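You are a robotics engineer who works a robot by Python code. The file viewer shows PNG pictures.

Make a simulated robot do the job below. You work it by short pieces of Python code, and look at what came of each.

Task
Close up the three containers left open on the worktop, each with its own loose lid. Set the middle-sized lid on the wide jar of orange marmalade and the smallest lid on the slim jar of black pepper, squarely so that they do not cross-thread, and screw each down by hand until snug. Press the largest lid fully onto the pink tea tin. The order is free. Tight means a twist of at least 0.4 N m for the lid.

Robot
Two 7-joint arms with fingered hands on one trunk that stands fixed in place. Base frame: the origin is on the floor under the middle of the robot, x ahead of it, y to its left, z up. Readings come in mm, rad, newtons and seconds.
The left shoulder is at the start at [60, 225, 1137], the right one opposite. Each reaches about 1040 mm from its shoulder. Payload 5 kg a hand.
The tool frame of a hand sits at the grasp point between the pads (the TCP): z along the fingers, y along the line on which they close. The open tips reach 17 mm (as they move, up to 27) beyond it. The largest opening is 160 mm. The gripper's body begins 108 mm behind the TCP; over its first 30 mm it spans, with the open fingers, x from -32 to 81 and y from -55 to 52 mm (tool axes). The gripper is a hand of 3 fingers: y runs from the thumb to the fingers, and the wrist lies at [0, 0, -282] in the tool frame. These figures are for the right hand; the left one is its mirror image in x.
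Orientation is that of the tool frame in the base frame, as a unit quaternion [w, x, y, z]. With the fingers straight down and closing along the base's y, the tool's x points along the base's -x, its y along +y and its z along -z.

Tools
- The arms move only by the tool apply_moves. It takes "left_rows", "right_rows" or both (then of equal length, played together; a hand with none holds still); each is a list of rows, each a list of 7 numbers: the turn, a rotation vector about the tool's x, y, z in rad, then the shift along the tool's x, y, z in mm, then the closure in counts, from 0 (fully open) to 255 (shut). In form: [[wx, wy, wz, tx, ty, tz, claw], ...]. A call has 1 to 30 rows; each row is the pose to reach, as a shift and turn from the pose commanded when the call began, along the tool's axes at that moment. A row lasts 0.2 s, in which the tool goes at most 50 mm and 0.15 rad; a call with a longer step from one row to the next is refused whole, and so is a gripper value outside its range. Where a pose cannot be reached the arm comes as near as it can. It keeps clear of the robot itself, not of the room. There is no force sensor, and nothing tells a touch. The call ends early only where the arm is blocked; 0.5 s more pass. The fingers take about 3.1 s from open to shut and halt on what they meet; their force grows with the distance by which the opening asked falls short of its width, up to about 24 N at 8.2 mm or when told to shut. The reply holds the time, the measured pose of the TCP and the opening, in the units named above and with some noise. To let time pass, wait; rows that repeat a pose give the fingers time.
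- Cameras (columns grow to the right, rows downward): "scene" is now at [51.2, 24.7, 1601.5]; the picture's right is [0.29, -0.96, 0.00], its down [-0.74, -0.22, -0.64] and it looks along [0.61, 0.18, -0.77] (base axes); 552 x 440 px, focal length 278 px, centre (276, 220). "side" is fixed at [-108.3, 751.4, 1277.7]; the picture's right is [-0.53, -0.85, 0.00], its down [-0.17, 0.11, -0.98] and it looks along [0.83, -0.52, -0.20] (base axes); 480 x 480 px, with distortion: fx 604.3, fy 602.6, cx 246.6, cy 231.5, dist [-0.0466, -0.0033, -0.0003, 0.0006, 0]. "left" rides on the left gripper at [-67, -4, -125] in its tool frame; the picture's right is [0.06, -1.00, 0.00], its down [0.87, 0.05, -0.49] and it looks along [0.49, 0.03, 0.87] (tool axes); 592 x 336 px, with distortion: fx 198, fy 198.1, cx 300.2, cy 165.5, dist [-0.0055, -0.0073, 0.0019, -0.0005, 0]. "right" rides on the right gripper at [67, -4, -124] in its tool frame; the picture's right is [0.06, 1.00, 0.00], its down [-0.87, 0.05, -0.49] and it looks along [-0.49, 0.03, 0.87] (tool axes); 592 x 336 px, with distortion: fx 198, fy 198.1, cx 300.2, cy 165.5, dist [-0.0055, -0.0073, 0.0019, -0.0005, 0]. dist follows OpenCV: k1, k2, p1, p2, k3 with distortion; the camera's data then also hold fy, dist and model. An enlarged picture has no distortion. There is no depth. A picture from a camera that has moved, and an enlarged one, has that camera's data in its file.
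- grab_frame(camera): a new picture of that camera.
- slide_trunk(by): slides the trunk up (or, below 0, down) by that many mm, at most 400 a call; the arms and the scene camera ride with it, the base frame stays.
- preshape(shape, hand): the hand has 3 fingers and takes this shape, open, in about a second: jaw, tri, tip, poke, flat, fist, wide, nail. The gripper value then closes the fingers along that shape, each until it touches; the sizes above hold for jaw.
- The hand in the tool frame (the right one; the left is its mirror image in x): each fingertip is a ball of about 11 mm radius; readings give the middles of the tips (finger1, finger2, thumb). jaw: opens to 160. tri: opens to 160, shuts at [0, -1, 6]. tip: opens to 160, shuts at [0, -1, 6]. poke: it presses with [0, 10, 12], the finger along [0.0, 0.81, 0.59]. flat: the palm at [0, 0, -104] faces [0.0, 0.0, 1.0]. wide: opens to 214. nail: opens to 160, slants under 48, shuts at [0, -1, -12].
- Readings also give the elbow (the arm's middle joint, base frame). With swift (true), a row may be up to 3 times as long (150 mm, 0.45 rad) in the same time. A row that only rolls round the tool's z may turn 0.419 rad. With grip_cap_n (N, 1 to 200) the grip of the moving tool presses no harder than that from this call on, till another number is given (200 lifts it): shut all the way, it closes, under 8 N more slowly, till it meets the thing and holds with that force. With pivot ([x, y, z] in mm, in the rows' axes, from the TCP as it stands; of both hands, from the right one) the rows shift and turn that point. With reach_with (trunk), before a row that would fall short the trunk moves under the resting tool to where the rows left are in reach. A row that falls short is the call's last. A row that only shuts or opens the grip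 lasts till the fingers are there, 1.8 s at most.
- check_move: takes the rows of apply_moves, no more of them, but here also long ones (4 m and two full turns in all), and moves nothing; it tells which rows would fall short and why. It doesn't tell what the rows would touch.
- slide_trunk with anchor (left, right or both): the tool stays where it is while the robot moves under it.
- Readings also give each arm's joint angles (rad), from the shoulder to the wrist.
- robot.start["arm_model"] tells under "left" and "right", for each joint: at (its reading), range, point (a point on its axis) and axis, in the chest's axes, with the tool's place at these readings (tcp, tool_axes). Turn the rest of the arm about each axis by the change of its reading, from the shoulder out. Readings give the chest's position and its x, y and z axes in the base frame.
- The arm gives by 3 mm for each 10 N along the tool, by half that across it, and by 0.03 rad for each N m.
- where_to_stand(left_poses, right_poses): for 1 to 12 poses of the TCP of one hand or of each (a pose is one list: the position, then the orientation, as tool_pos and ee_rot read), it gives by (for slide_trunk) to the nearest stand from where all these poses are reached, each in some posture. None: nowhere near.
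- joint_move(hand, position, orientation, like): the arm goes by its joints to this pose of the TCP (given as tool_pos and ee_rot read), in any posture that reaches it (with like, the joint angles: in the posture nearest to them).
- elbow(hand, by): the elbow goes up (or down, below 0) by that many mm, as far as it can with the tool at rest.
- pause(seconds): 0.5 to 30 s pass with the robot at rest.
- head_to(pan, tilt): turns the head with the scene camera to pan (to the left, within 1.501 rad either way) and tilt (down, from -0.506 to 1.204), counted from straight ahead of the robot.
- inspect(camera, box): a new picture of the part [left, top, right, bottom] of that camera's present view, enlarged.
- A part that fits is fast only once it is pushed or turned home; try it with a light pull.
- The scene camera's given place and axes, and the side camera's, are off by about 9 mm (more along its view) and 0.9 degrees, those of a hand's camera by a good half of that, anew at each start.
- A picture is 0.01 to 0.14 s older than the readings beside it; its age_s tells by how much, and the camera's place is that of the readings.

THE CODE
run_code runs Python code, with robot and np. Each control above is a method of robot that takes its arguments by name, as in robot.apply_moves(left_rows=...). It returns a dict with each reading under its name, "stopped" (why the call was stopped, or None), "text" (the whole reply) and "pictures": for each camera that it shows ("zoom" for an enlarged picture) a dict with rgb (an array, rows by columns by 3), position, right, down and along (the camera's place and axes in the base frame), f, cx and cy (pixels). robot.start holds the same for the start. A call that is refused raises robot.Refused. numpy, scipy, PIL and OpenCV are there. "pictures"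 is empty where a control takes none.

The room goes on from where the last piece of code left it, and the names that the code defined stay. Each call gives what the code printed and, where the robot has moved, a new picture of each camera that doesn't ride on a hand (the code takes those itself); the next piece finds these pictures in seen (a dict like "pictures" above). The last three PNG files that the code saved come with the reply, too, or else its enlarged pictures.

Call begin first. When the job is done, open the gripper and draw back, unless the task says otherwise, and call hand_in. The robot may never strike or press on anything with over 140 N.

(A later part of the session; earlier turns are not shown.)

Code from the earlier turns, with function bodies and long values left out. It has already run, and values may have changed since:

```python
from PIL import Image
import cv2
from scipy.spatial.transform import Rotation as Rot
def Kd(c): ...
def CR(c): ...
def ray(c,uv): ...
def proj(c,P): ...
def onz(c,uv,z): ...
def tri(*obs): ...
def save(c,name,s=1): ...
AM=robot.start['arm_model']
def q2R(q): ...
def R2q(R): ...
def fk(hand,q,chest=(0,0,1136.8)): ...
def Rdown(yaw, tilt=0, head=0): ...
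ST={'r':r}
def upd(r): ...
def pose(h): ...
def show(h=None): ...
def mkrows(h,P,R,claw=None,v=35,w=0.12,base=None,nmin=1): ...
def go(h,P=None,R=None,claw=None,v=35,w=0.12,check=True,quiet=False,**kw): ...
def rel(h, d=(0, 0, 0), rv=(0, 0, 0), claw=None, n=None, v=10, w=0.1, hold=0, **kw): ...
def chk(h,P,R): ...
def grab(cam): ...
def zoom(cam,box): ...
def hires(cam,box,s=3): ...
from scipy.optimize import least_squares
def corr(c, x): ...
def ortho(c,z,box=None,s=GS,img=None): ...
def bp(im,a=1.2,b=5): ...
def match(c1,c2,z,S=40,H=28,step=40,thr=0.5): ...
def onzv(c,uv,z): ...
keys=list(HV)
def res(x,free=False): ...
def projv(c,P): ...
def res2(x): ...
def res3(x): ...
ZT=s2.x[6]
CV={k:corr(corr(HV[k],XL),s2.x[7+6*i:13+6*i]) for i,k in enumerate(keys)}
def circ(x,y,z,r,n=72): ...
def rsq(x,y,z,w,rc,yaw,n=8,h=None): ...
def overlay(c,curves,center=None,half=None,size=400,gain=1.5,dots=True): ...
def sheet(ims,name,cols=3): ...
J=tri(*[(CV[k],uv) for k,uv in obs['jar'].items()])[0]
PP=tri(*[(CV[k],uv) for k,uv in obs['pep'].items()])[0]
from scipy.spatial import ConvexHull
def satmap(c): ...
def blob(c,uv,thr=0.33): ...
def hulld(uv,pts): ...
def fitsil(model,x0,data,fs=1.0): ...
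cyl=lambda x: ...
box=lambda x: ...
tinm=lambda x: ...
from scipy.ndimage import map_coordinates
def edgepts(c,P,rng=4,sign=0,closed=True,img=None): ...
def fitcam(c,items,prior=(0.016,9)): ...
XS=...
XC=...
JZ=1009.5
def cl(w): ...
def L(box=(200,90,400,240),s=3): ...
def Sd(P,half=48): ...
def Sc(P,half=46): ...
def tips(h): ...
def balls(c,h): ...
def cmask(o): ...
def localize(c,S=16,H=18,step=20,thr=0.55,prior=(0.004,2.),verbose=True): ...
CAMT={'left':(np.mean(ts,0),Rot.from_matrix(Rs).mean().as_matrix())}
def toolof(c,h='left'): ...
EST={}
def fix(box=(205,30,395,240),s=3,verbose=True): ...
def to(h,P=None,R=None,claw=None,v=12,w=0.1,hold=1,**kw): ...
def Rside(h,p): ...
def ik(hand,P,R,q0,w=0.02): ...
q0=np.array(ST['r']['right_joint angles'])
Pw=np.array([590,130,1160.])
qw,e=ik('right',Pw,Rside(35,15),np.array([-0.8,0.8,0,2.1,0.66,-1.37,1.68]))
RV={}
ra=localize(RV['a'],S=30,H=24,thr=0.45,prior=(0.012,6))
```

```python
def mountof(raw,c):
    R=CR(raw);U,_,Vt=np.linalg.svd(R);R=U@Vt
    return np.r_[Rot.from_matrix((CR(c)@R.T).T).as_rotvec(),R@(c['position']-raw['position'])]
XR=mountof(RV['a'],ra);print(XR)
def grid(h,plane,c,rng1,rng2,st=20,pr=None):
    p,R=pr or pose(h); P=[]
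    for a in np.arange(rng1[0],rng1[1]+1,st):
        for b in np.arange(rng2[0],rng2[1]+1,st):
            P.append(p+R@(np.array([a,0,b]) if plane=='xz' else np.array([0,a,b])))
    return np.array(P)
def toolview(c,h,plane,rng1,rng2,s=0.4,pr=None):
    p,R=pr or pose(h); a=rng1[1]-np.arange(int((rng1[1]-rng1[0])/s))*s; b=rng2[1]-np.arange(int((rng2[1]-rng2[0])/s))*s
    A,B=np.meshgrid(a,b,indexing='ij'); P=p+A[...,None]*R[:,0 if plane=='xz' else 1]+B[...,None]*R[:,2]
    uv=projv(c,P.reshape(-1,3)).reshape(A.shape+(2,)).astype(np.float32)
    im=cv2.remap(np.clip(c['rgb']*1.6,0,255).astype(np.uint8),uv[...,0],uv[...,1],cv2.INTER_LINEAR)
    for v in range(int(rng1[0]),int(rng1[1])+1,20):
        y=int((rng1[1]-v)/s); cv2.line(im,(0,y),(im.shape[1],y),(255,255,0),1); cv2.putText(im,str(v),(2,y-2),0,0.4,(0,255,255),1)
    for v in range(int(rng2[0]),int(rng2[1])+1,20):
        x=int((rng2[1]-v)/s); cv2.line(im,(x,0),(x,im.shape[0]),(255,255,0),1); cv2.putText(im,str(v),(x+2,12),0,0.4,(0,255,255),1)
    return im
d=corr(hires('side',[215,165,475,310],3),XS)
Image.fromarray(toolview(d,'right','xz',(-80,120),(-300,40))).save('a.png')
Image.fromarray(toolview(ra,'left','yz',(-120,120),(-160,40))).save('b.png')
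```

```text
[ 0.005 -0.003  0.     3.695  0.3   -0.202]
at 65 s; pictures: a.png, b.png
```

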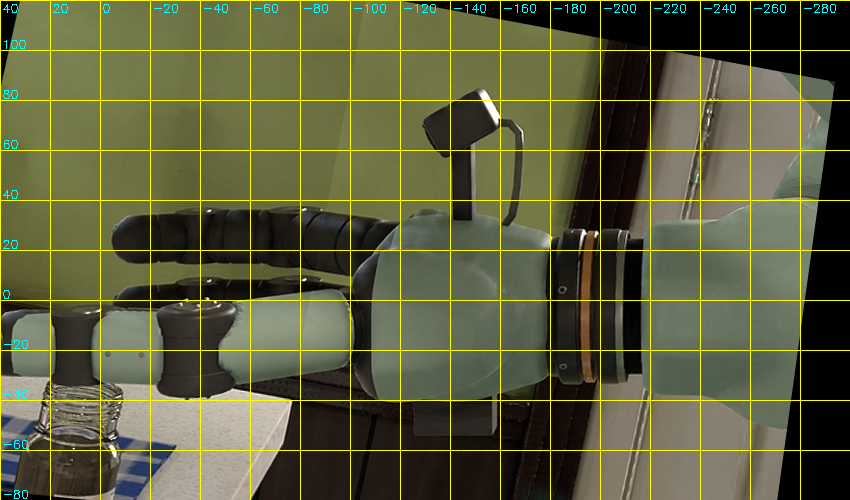

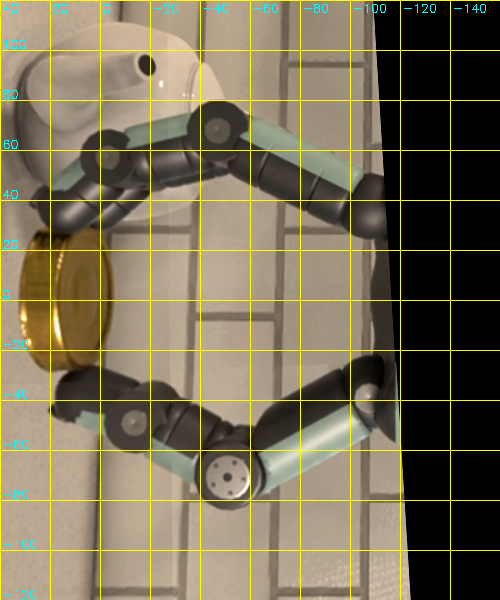

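```python
p,R=pose('right'); CAMT['right']=(R.T@(ra['position']-p),R.T@CR(ra).T)
def Rr(box=(110,0,490,200),s=3): return corr(hires('right',list(box),s),XR)
def fixr(box=(110,20,490,235),s=3,verbose=True):
    c=localize(Rr(box,s),verbose=verbose); EST['right']=toolof(c,'right'); p,R=EST['right']
    if verbose: print('  true tool R',p,'z',R[:,2],'y',R[:,1],'read',pose('right')[0])
    return c
RJ=Rside(40,10); hd=np.array([np.cos(np.radians(40)),np.sin(np.radians(40)),0])
TJ=np.array([J[0],J[1],948])-4*hd
go('right',TJ-105*hd+[0,0,60],RJ,claw=cl(104),v=20); go('right',TJ-90*hd+[0,0,5],RJ,v=15); show('right')
rb=fixr(); save(rb,'a.png')
cj=[circ(J[0],J[1],JZ,27.3),circ(J[0],J[1],ZT+4,36)]
sheet([overlay(rb,cj,size=700),overlay(ra,cj,size=700)],'b.png',2)
```

```text
right at [ 542.6  344.2 1008.8] err [1.894 0.153 0.8  ] ang [ 0.287 -0.     0.249] open 103.3
right at [552.5 352.1 950.8] err [ 0.303 -1.588 -2.2  ] ang [-0.156 -0.068 -0.122] open 103.3
right t 67.7 p [552.5 352.1 950.8] z [ 0.756  0.631 -0.175] y [ 0.641 -0.768  0.003] open 103.3 q [-0.834  1.253  0.037  1.894  0.651 -1.415  1.649] elb [ 323.3   20.8 1318.8] stop None
loc n 133 res 0.08 dpos [-0.571  0.971 -0.995] drot mrad [-1.135  0.217  1.207]
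  true tool R [551.473 352.552 950.119] z [ 0.757  0.629 -0.175] y [ 0.639 -0.769  0.002] read [552.5 352.1 950.8]
at 68 s; pictures: scene, side, a.png, b.png
```

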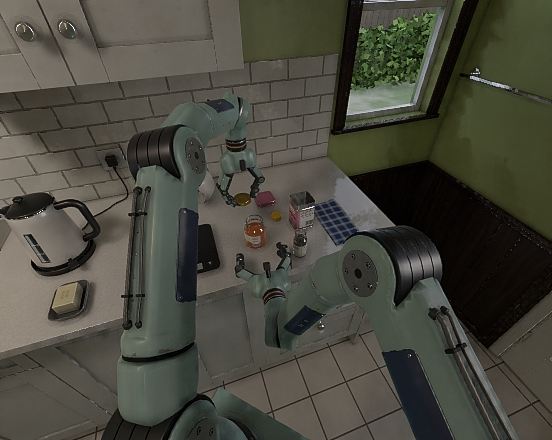

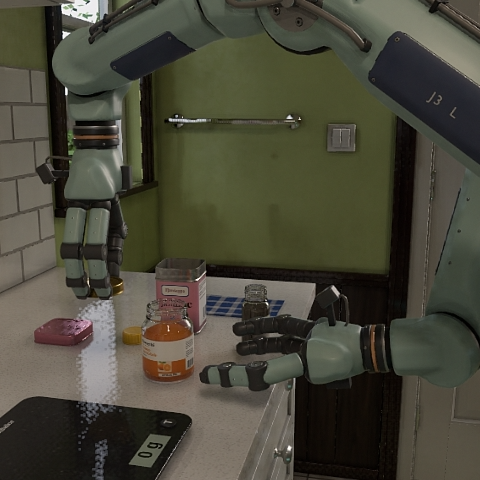

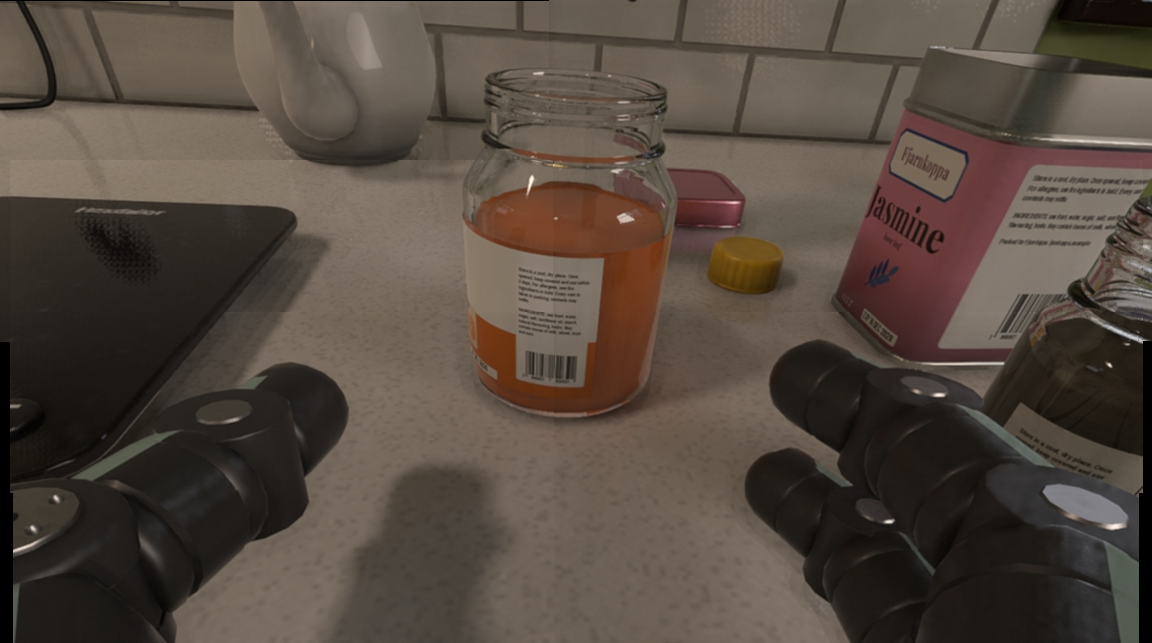

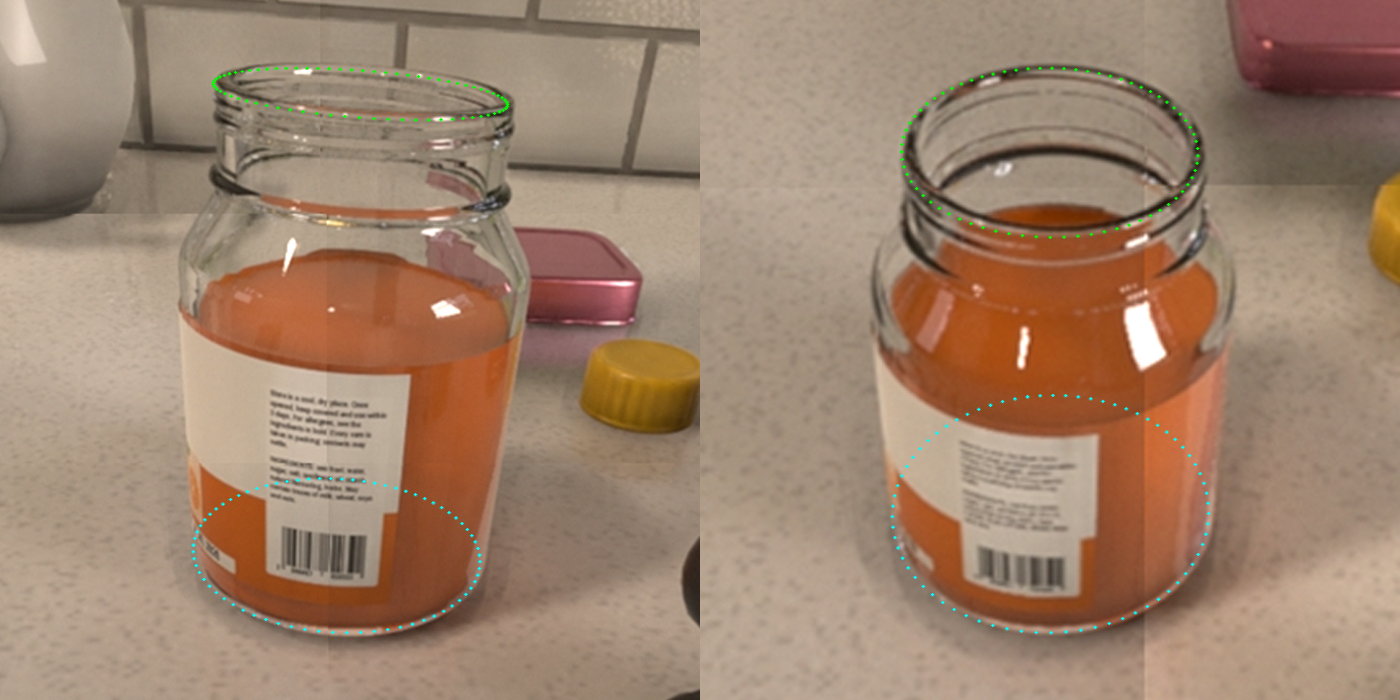

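```python
to('right',TJ-62*hd+[0,0,2],RJ,claw=cl(90),v=8)
d=corr(hires('scene',[225,200,325,290],5),XC); save(d,'a.png')
rb=fixr(); save(rb,'b.png')
```

```text
loc n 146 res 0.06 dpos [ 1.589  0.626 -1.398] drot mrad [-1.966  1.337 -0.8  ]
  true tool R [573.849 372.579 949.002] z [ 0.757  0.629 -0.176] y [ 0.639 -0.769  0.002] read [574.5 373.2 950.3]
at 69 s; pictures: scene, side, a.png, b.png
```

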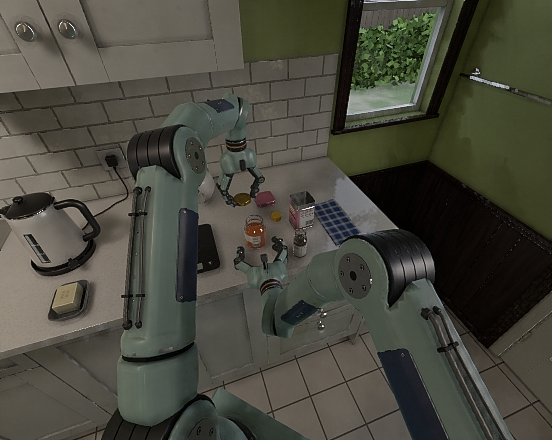

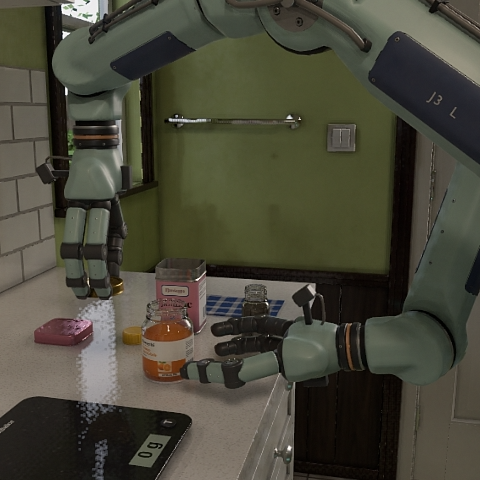

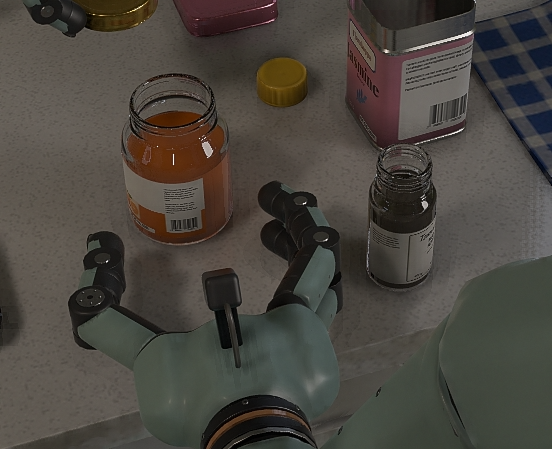

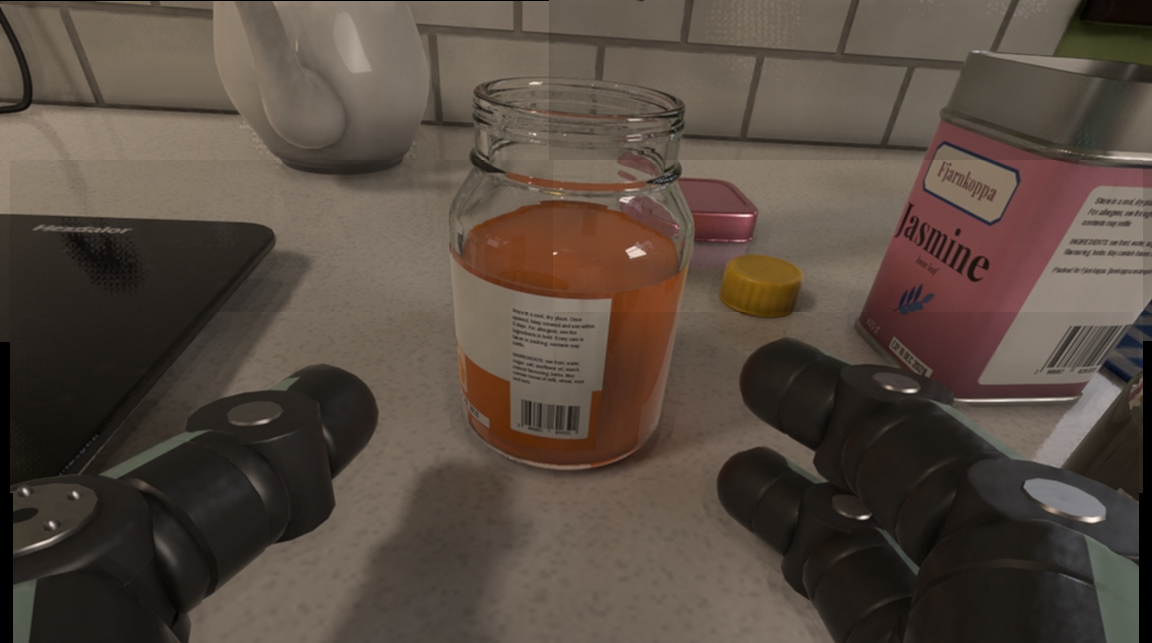

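```python
to('right',TJ,RJ,v=8); rb0=fixr()
to('right',TJ,RJ)
r=rel('right',claw=255,hold=3,grip_cap_n=5); r=upd(robot.pause(seconds=0.6)); print(r['right_opening'],r['right_fingertips'])
r=rel('right',claw=255,hold=3,grip_cap_n=200); r=upd(robot.pause(seconds=0.6)); print(r['right_opening'],r['right_fingertips'],r['left_opening'])
rb=fixr((110,0,490,300)); save(rb,'a.png'); d=Sd([J[0],J[1],965],60)
sheet([overlay(rb,cj,size=700),overlay(d,cj,size=700)],'b.png',2)
```

```text
loc n 134 res 0.07 dpos [ 1.079  0.912 -1.459] drot mrad [-1.642  0.041 -0.778]
  true tool R [621.031 412.967 948.387] z [ 0.752  0.635 -0.175] y [ 0.646 -0.764  0.003] read [620.5 412.5 949.2]
66.9 [[15.3, 44.1, 5.9], [-15.4, 44.3, 5.9], [-0.8, -45.0, 4.9]]
64.2 [[15.2, 42.9, 6.1], [-14.6, 43.2, 6.0], [-0.4, -44.1, 4.5]] 53.0
loc n 124 res 0.05 dpos [ 1.649  1.823 -0.409] drot mrad [-2.322  0.273 -0.695]
  true tool R [621.724 411.132 948.634] z [ 0.752  0.637 -0.167] y [ 0.646 -0.763 -0.002] read [621.  410.6 949.8]
at 76 s; pictures: scene, side, a.png, b.png
```

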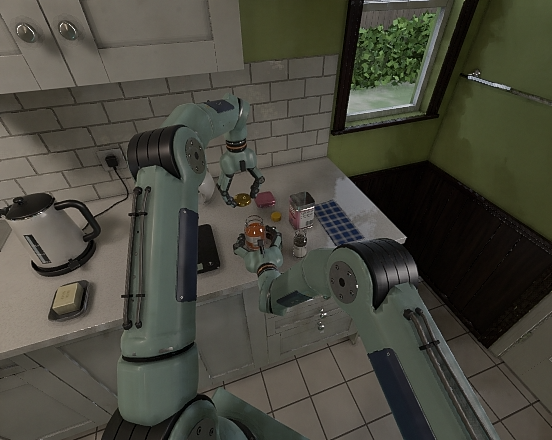

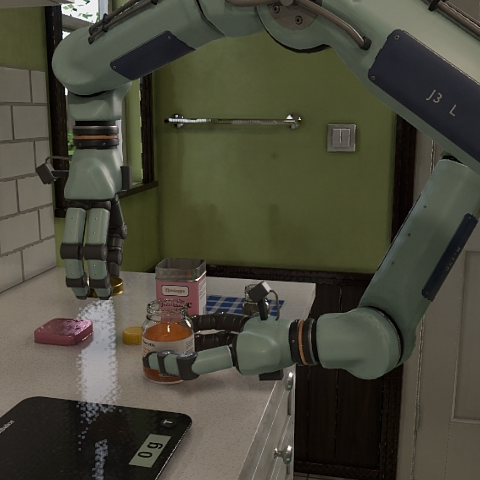

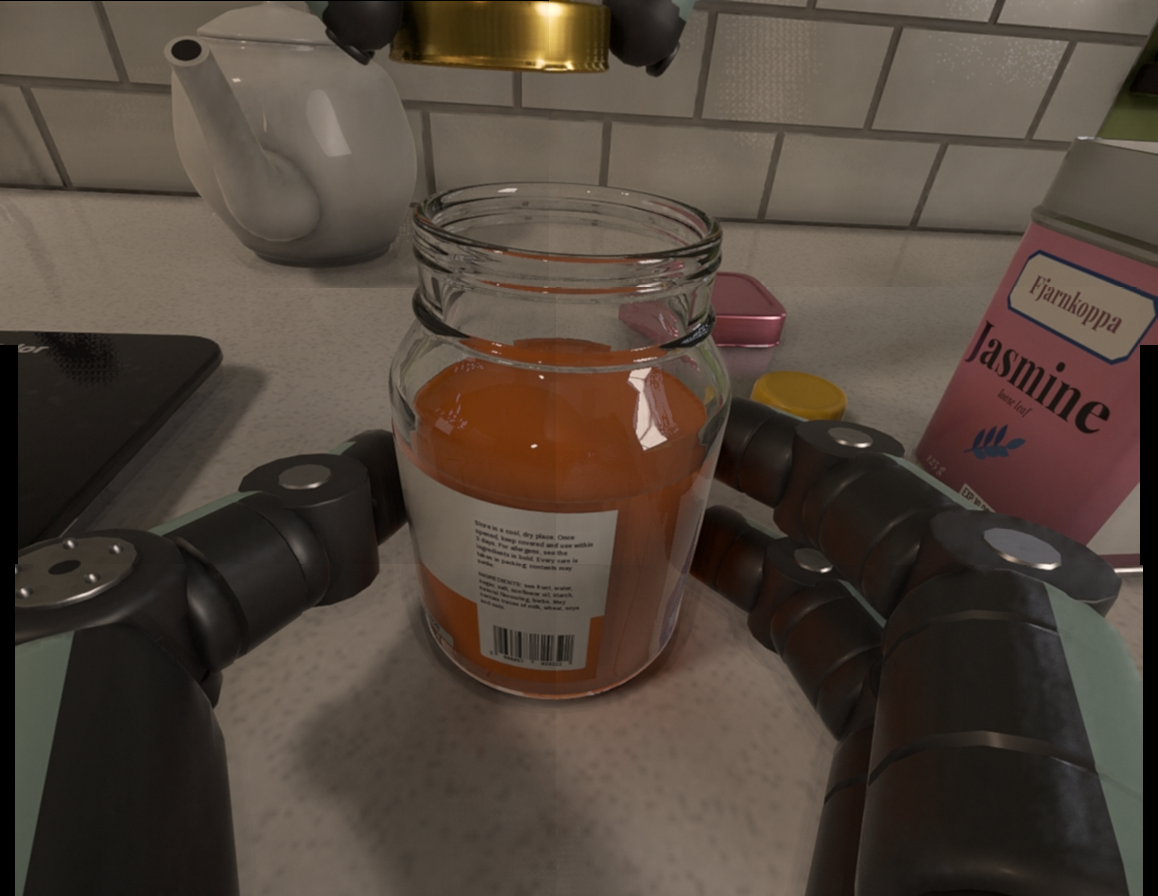

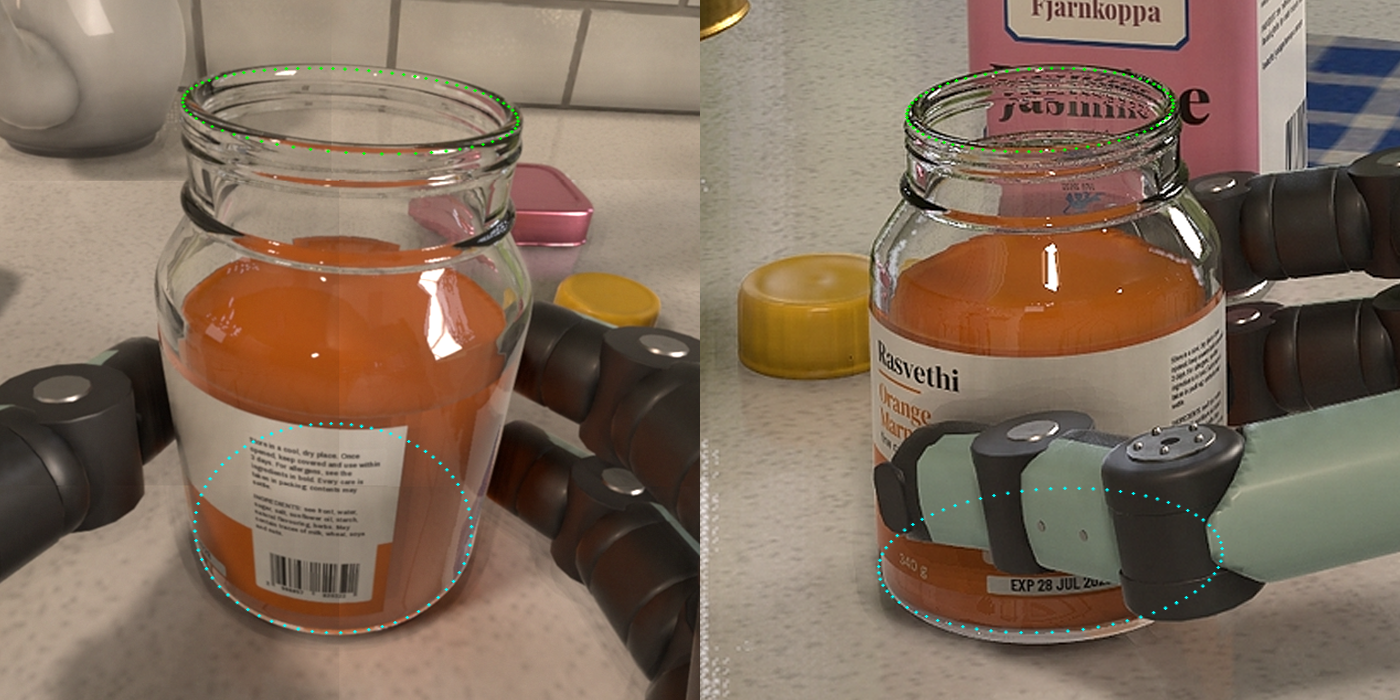

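```python
EST['left']=pose('left')
Rl=Rdown(45)
to('left',np.array([J[0],J[1],1050])-Rl@[0,2.3,0],Rl,v=12)
to('left',np.array([J[0],J[1],1042])-Rl@[0,2.3,0],Rl,v=4)
c=fix((150,10,450,230)); rb=fixr((110,0,490,210)); d=Sd([J[0],J[1],1015],42); e=Sc([J[0],J[1],1015]); show('left')
def cylp(x,r,h):
    # x: centre of the open end, tilt about x, tilt about y (rad)
    R=Rot.from_rotvec([x[3],x[4],0]).as_matrix()
    return [circ(0,0,h,r)@R.T+x[:3],circ(0,0,0,r)@R.T+x[:3]]
p,R=EST['left']; g0=np.r_[p+R@[0,2.3,20.9],0,0]; print(g0)
sheet([overlay(k,cylp(g0,30.2,12.7)+cj[:1],size=650) for k in (c,rb,d,e)],'a.png',2)
```

```text
loc n 173 res 0.06 dpos [-0.381  1.737  0.945] drot mrad [-0.   -0.41  0.01]
  true tool [ 627.102  414.03  1042.841] z [-0.003  0.    -1.   ] yaw 45.12 read [ 625.8  413.9 1043. ]
loc n 128 res 0.04 dpos [ 1.521  1.989 -0.43 ] drot mrad [-2.361  0.028 -1.138]
  true tool R [621.436 411.051 948.612] z [ 0.753  0.637 -0.167] y [ 0.646 -0.764 -0.002] read [620.8 410.5 949.8]
left t 78.5 p [ 625.8  413.9 1043. ] z [-0.003  0.001 -1.   ] y [-0.709  0.705  0.003] open 53.0 q [ 0.127  0.522 -0.101  1.41  -0.707  1.368  1.878] elb [ 287.9  365.6 1435.1] stop None
[ 625.409  415.654 1021.946    0.       0.   ]
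at 79 s; pictures: scene, side, a.png
```

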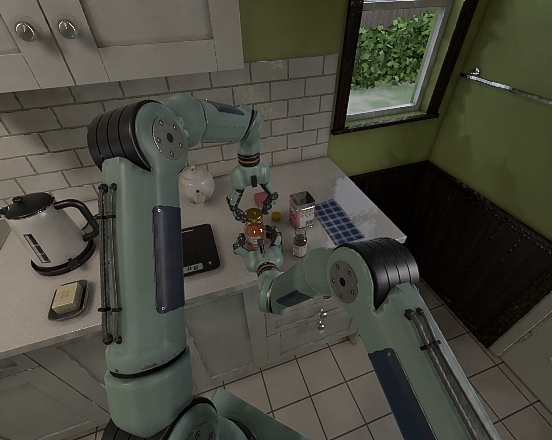

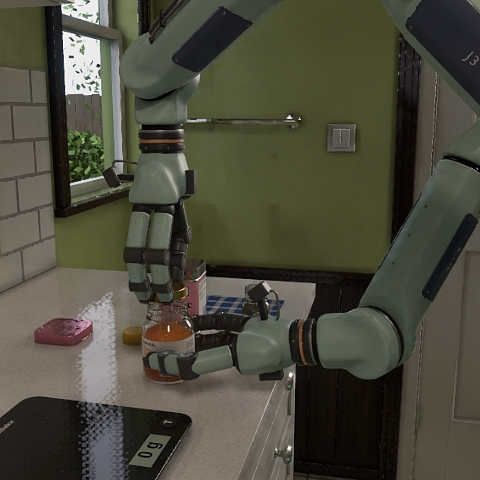

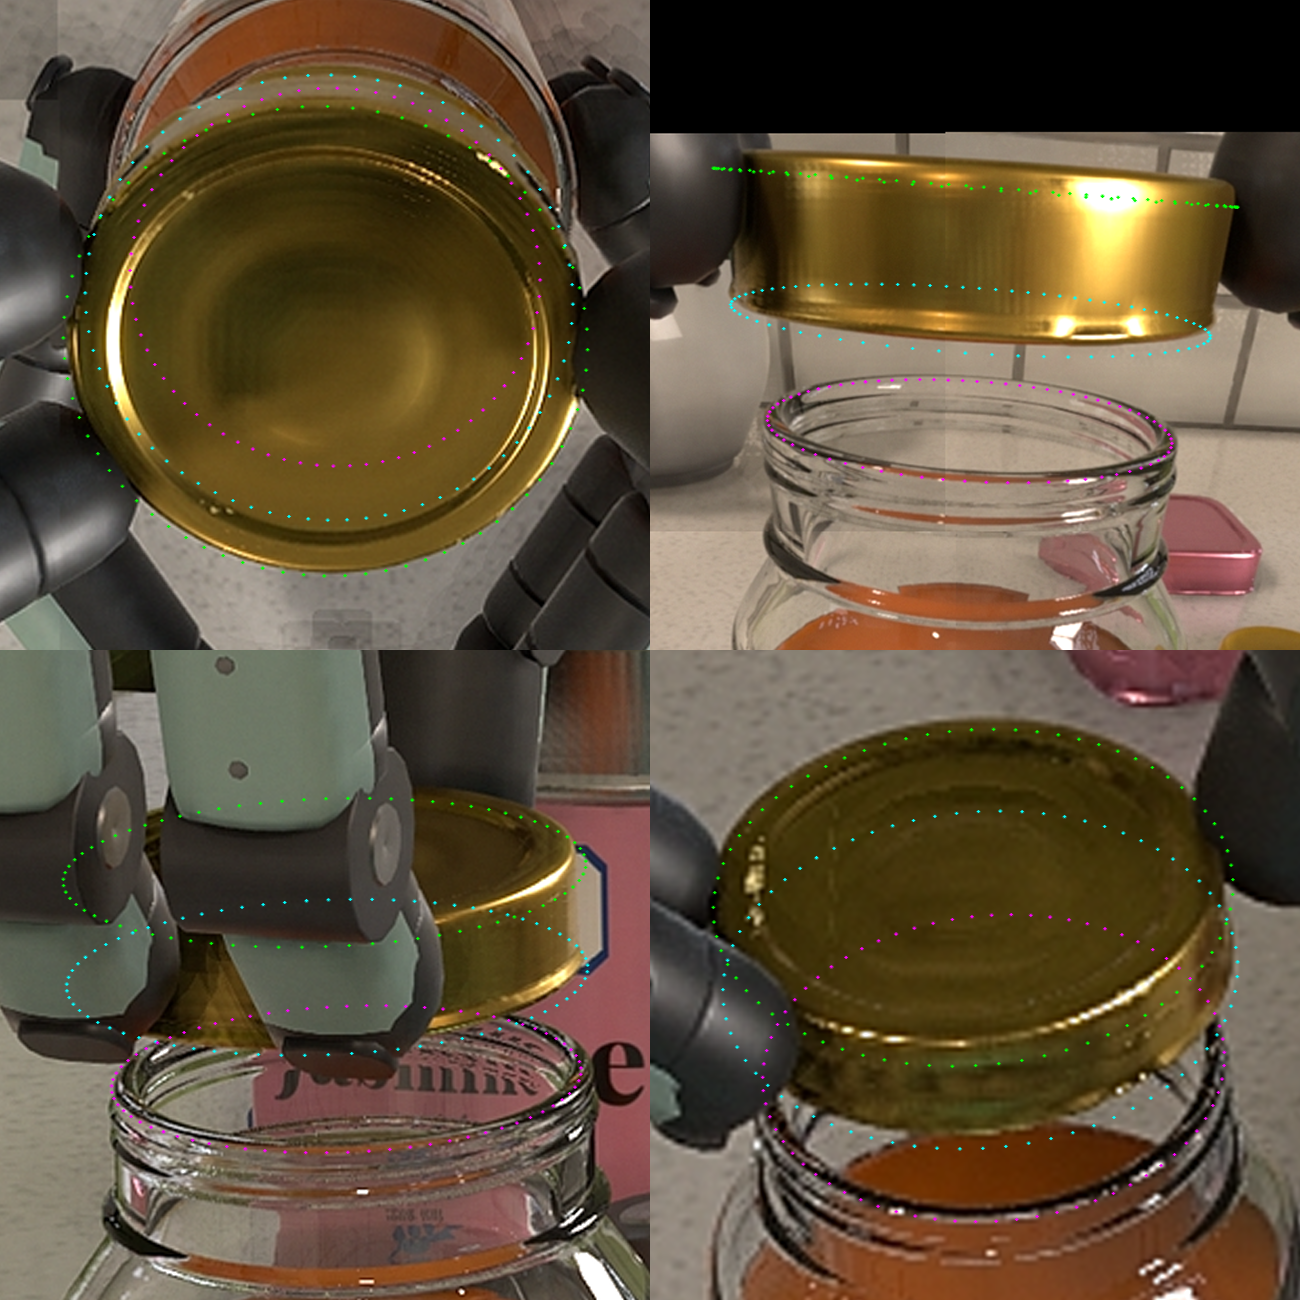

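```python
def hsv(c):
    im=cv2.GaussianBlur(np.asarray(c['rgb']).astype(np.float32)/255,(0,0),0.6); return cv2.cvtColor(im,cv2.COLOR_RGB2HSV)
def colmask(c,kind):
    h=hsv(c)
    if kind=='gold': return (h[...,0]>32)&(h[...,0]<62)&(h[...,1]>0.5)
    if kind=='pink': return ((h[...,0]>315)|(h[...,0]<12))&(h[...,1]>0.28)
def silpts(c,P,kind,rng=10,dark=0.14):
    m=colmask(c,kind).astype(np.uint8); uv=projv(c,np.vstack(P))
    m=cv2.morphologyEx(m,cv2.MORPH_OPEN,np.ones((2,2)),anchor=(0,0)) if False else m
    cs,_=cv2.findContours(m,cv2.RETR_EXTERNAL,cv2.CHAIN_APPROX_NONE)
    pts=np.vstack([k[:,0] for k in cs if len(k)>60]).astype(float)
    pts=pts[np.abs(hulld(uv,pts))<rng]
    n=pts-uv.mean(0); n/=np.linalg.norm(n,axis=1)[:,None]; o=np.round(pts+4*n).astype(int)
    H,W=m.shape; ok=(o[:,0]>=0)&(o[:,0]<W)&(o[:,1]>=0)&(o[:,1]<H); pts=pts[ok];o=o[ok]
    return pts[hsv(c)[o[:,1],o[:,0],2]>dark]
def lidm(x,prof):
    R=Rot.from_rotvec([x[3],x[4],0]).as_matrix()
    return [circ(0,0,h,r)@R.T+x[:3] for r,h in prof]
def fitlid(x0,model,views,kind,ws=None,rng=(12,5),extra=None,dark=0.2):
    x=np.array(x0,float); ws=ws or [1]*len(views)
    for g in rng:
        data=[(k,silpts(k,model(x),kind,g,dark)) for k in views]
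        f=lambda y: np.concatenate([w*(hulld(projv(k,np.vstack(model(y))),p)+0.5) for (k,p),w in zip(data,ws) if len(p)])
        s=least_squares(f,x,loss='cauchy',f_scale=0.7,x_scale=[1,1,1,.03,.03]+[1]*(len(x)-5)); x=s.x
    print('fit',x[:3],'tilt deg',np.degrees(x[3:5]),x[5:],'res',np.median(np.abs(s.fun)),[len(p) for k,p in data]); return x,data
gm=lambda x: lidm(x,[(x[5]+.2,0.5),(x[5]-.3,0),(x[5],x[6]-1.5),(x[5]-.45,x[6]-.45),(x[5]-1.5,x[6])])
g1,data=fitlid(np.r_[g0,30,13.3],gm,[c,rb],'gold')
def withpts(k,p):
    k=dict(k); im=k['rgb'].copy(); im[p[:,1].astype(int),p[:,0].astype(int)]=(255,0,0); k['rgb']=im; return k
sheet([overlay(withpts(k,p),[gm(g1)[0],gm(g1)[3]]+cj[:1],size=650) for k,p in data]+[overlay(k,[gm(g1)[0],gm(g1)[3]]+cj[:1],size=650) for k in (d,e)],'a.png',2)
```

```text
fit [ 625.996  415.948 1022.357] tilt deg [-1.257  0.481] [29.768 13.735] res 0.4515685954881121 [586, 719]
at 79 s; pictures: a.png
```

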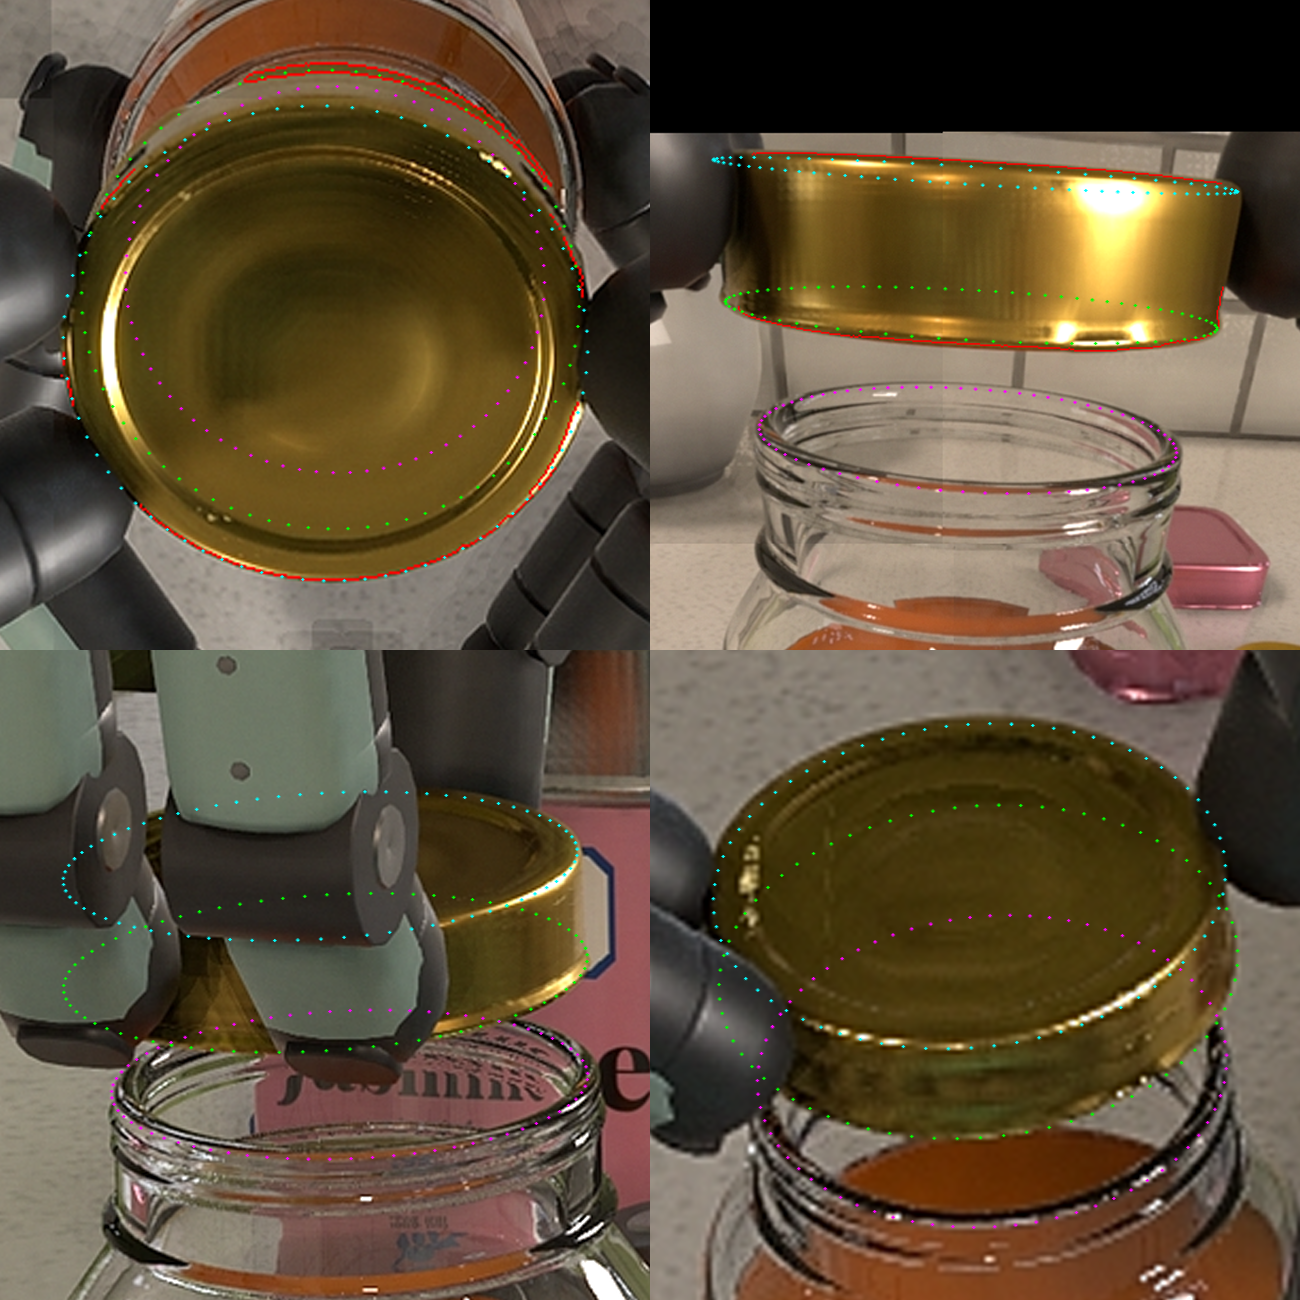

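```python
def hullpts(c,P,step=3):
    uv=projv(c,np.vstack(P)); h=uv[ConvexHull(uv).vertices]; h=np.vstack([h,h[:1]])
    s=np.r_[0,np.cumsum(np.linalg.norm(np.diff(h,axis=0),axis=1))]; t=np.arange(0,s[-1],step)
    q=np.c_[np.interp(t,s,h[:,0]),np.interp(t,s,h[:,1])]
    tt=np.roll(q,-1,0)-np.roll(q,1,0); n=np.c_[tt[:,1],-tt[:,0]]; n/=np.linalg.norm(n,axis=1)[:,None]
    n*=np.sign(((q-q.mean(0))*n).sum(1))[:,None]; return q,n
def outer_edges(c,P,rng=5,thr=2.0):
    q,n=hullpts(c,P); g=cv2.GaussianBlur(np.asarray(c['rgb']).astype(np.float32),(0,0),0.7)
    s=np.arange(-rng,rng+.01,.25); Q=q[:,None]+n[:,None]*s[None,:,None]
    pr=np.stack([map_coordinates(g[...,k],[Q[...,1],Q[...,0]],order=1) for k in range(3)],-1)
    dd=np.linalg.norm(np.gradient(pr,axis=1),axis=2)*4/1.7; out=[]
    for i in range(len(q)):
        pk=[j for j in range(1,len(s)-1) if dd[i,j]>=dd[i,j-1] and dd[i,j]>dd[i,j+1] and dd[i,j]>max(thr*2,0.35*dd[i].max())]
        if pk and pr[i,-1].mean()>45: out.append(Q[i,pk[-1]])
    return np.array(out)
def fitouter(model,x0,views,rngs=(6,3.5),fs=0.6):
    x=np.array(x0,float)
    for g in rngs:
        data=[(k,outer_edges(k,model(x),g)) for k in views]
        f=lambda y: np.concatenate([hulld(projv(k,np.vstack(model(y))),p) for k,p in data if len(p)])
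        s=least_squares(f,x,loss='cauchy',f_scale=fs); x=s.x
    print('fit',x,'res',np.median(np.abs(s.fun))); return x,data
jm=lambda x:[circ(x[0],x[1],ZT+.3,x[2]-3.5),circ(x[0],x[1],ZT+1.5,x[2]-1.2),circ(x[0],x[1],ZT+4.5,x[2]),circ(x[0],x[1],x[5],x[2]),circ(x[0],x[1],x[5]+5,x[2]-1.3),circ(x[0],x[1],x[3]-1,x[4]),circ(x[0],x[1],x[3],x[4]-.9)]
JF,data=fitouter(jm,[J[0],J[1],36,1010,27.6,976],[CV[k] for k in keys]+[ra])
sheet([overlay(withpts(k,p),[jm(JF)[2],jm(JF)[5]],size=390) for k,p in data],'a.png',4)
pm=lambda x:[circ(x[0],x[1],ZT+.3,x[2]-3),circ(x[0],x[1],ZT+1.5,x[2]-1),circ(x[0],x[1],ZT+4,x[2]),circ(x[0],x[1],x[5],x[2]),circ(x[0],x[1],x[5]+4,x[2]-1.3),circ(x[0],x[1],x[3]-1,x[4]),circ(x[0],x[1],x[3],x[4]-.9)]
PF,data=fitouter(pm,[PP[0],PP[1],22,1008,17,976],[CV[k] for k in 'cdef'])
sheet([overlay(withpts(k,p),[pm(PF)[2],pm(PF)[5]],size=390) for k,p in data],'b.png',4)
```

```text
fit [ 624.828  413.659   36.37  1010.805   27.695  976.27 ] res 0.5030574376123695
fit [ 639.698  255.33    21.891 1007.599   16.775  974.681] res 0.37574514780826007
at 79 s; pictures: a.png, b.png
```

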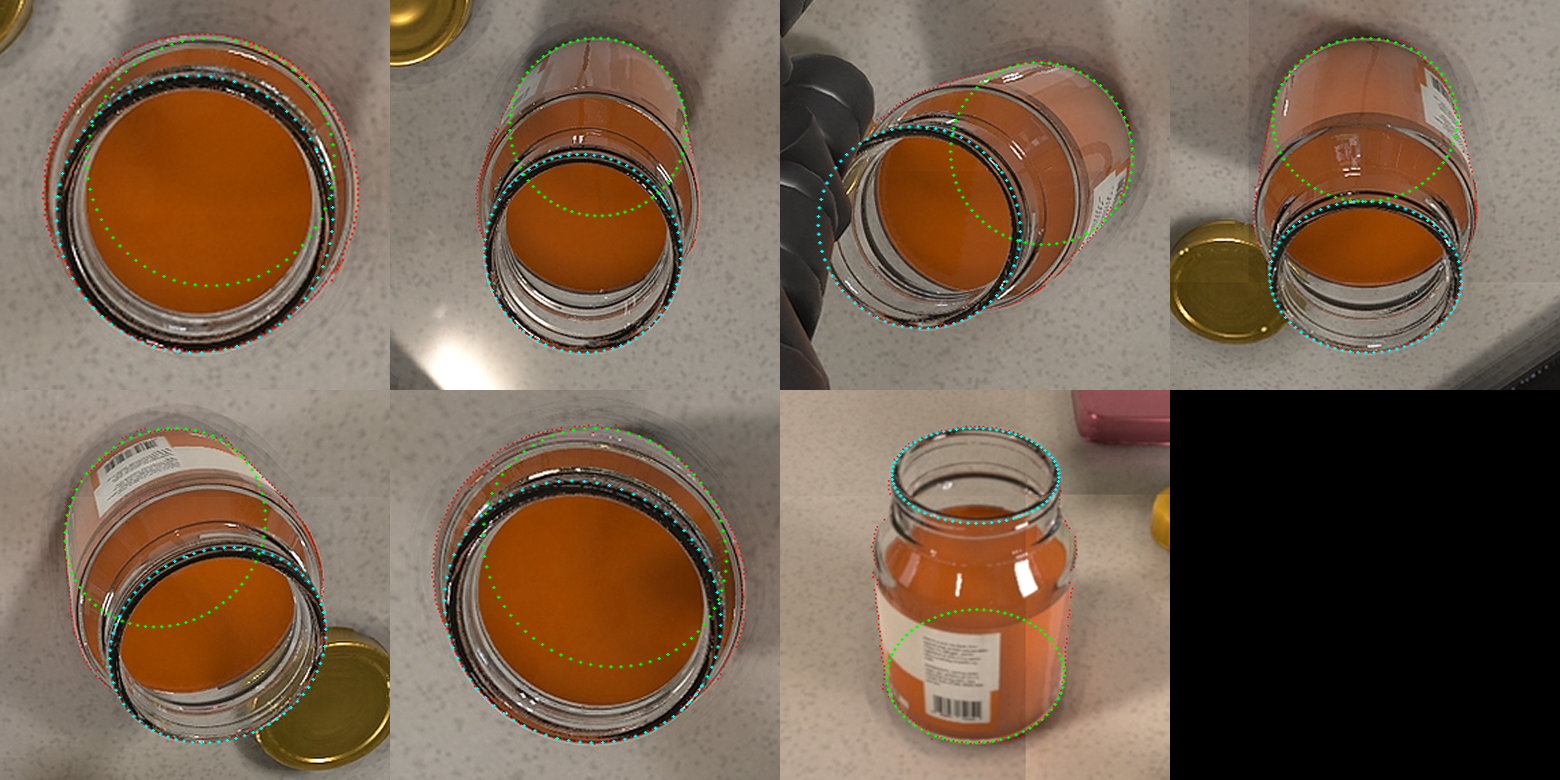

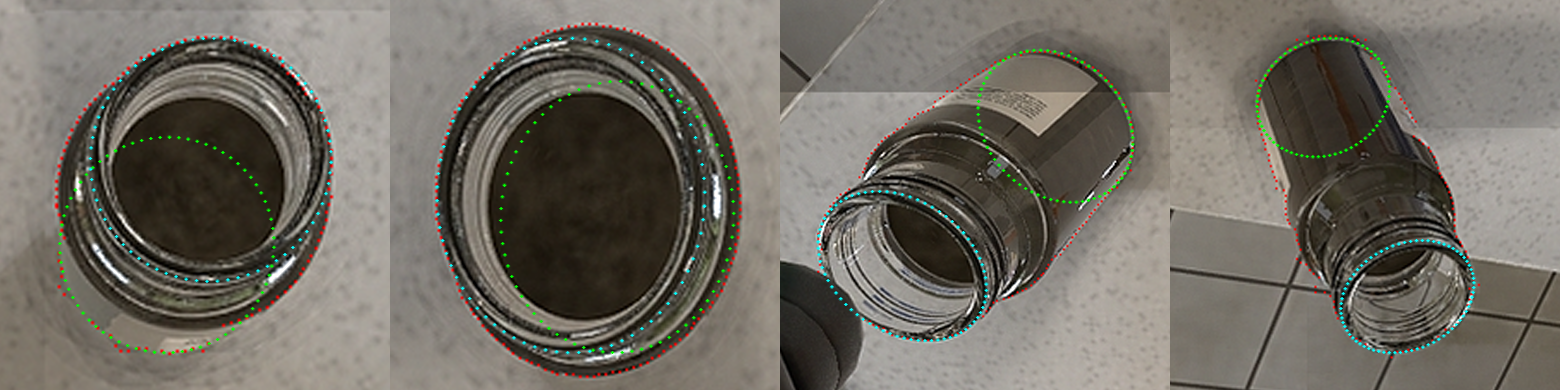

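```python
JC=np.array([624.3,413.6]); JZ=1010.5
def movelid(g,target,k=1.0,v=3,**kw):
    p,R=EST['left']; dR=Rot.from_rotvec(-k*np.array([g[3],g[4],0])).as_matrix()
    return to('left',np.array(target)+dR@(p-g[:3]),dR@R,v=v,**kw)
movelid(g1,[*JC,JZ+3.5],0.7)
c=fix((150,10,450,230)); rb=fixr((110,0,490,210)); d=Sd([J[0],J[1],1012],42); e=Sc([J[0],J[1],1012])
gm=lambda x: lidm(x,[(30.05,0.5),(29.5,0),(29.8,12.2),(29.35,13.25),(28.3,13.7)])
g1,data=fitlid([*JC,JZ+3.5,0,0],gm,[c,rb],'gold')
cj=[circ(*JC,JZ-1,27.7),circ(*JC,ZT+4.5,36.3)]
sheet([overlay(k,[gm(g1)[0],gm(g1)[3]]+cj[:1],size=650) for k in (c,rb,d,e)],'a.png',2)
```

```text
loc n 193 res 0.06 dpos [0.064 0.432 0.651] drot mrad [-0.187 -0.15  -1.083]
  true tool [ 625.147  410.911 1033.839] z [ 0.007  0.015 -1.   ] yaw 44.61 read [ 625.   409.1 1033.9]
loc n 136 res 0.05 dpos [ 1.483  1.924 -0.388] drot mrad [-2.445  0.093 -1.1  ]
  true tool R [621.416 411.052 948.644] z [ 0.753  0.637 -0.167] y [ 0.645 -0.764 -0.002] read [620.8 410.5 949.8]
fit [ 624.289  413.224 1013.587] tilt deg [-0.042 -0.4  ] [] res 0.5664743039174454 [610, 678]
at 80 s; pictures: scene, side, a.png
```

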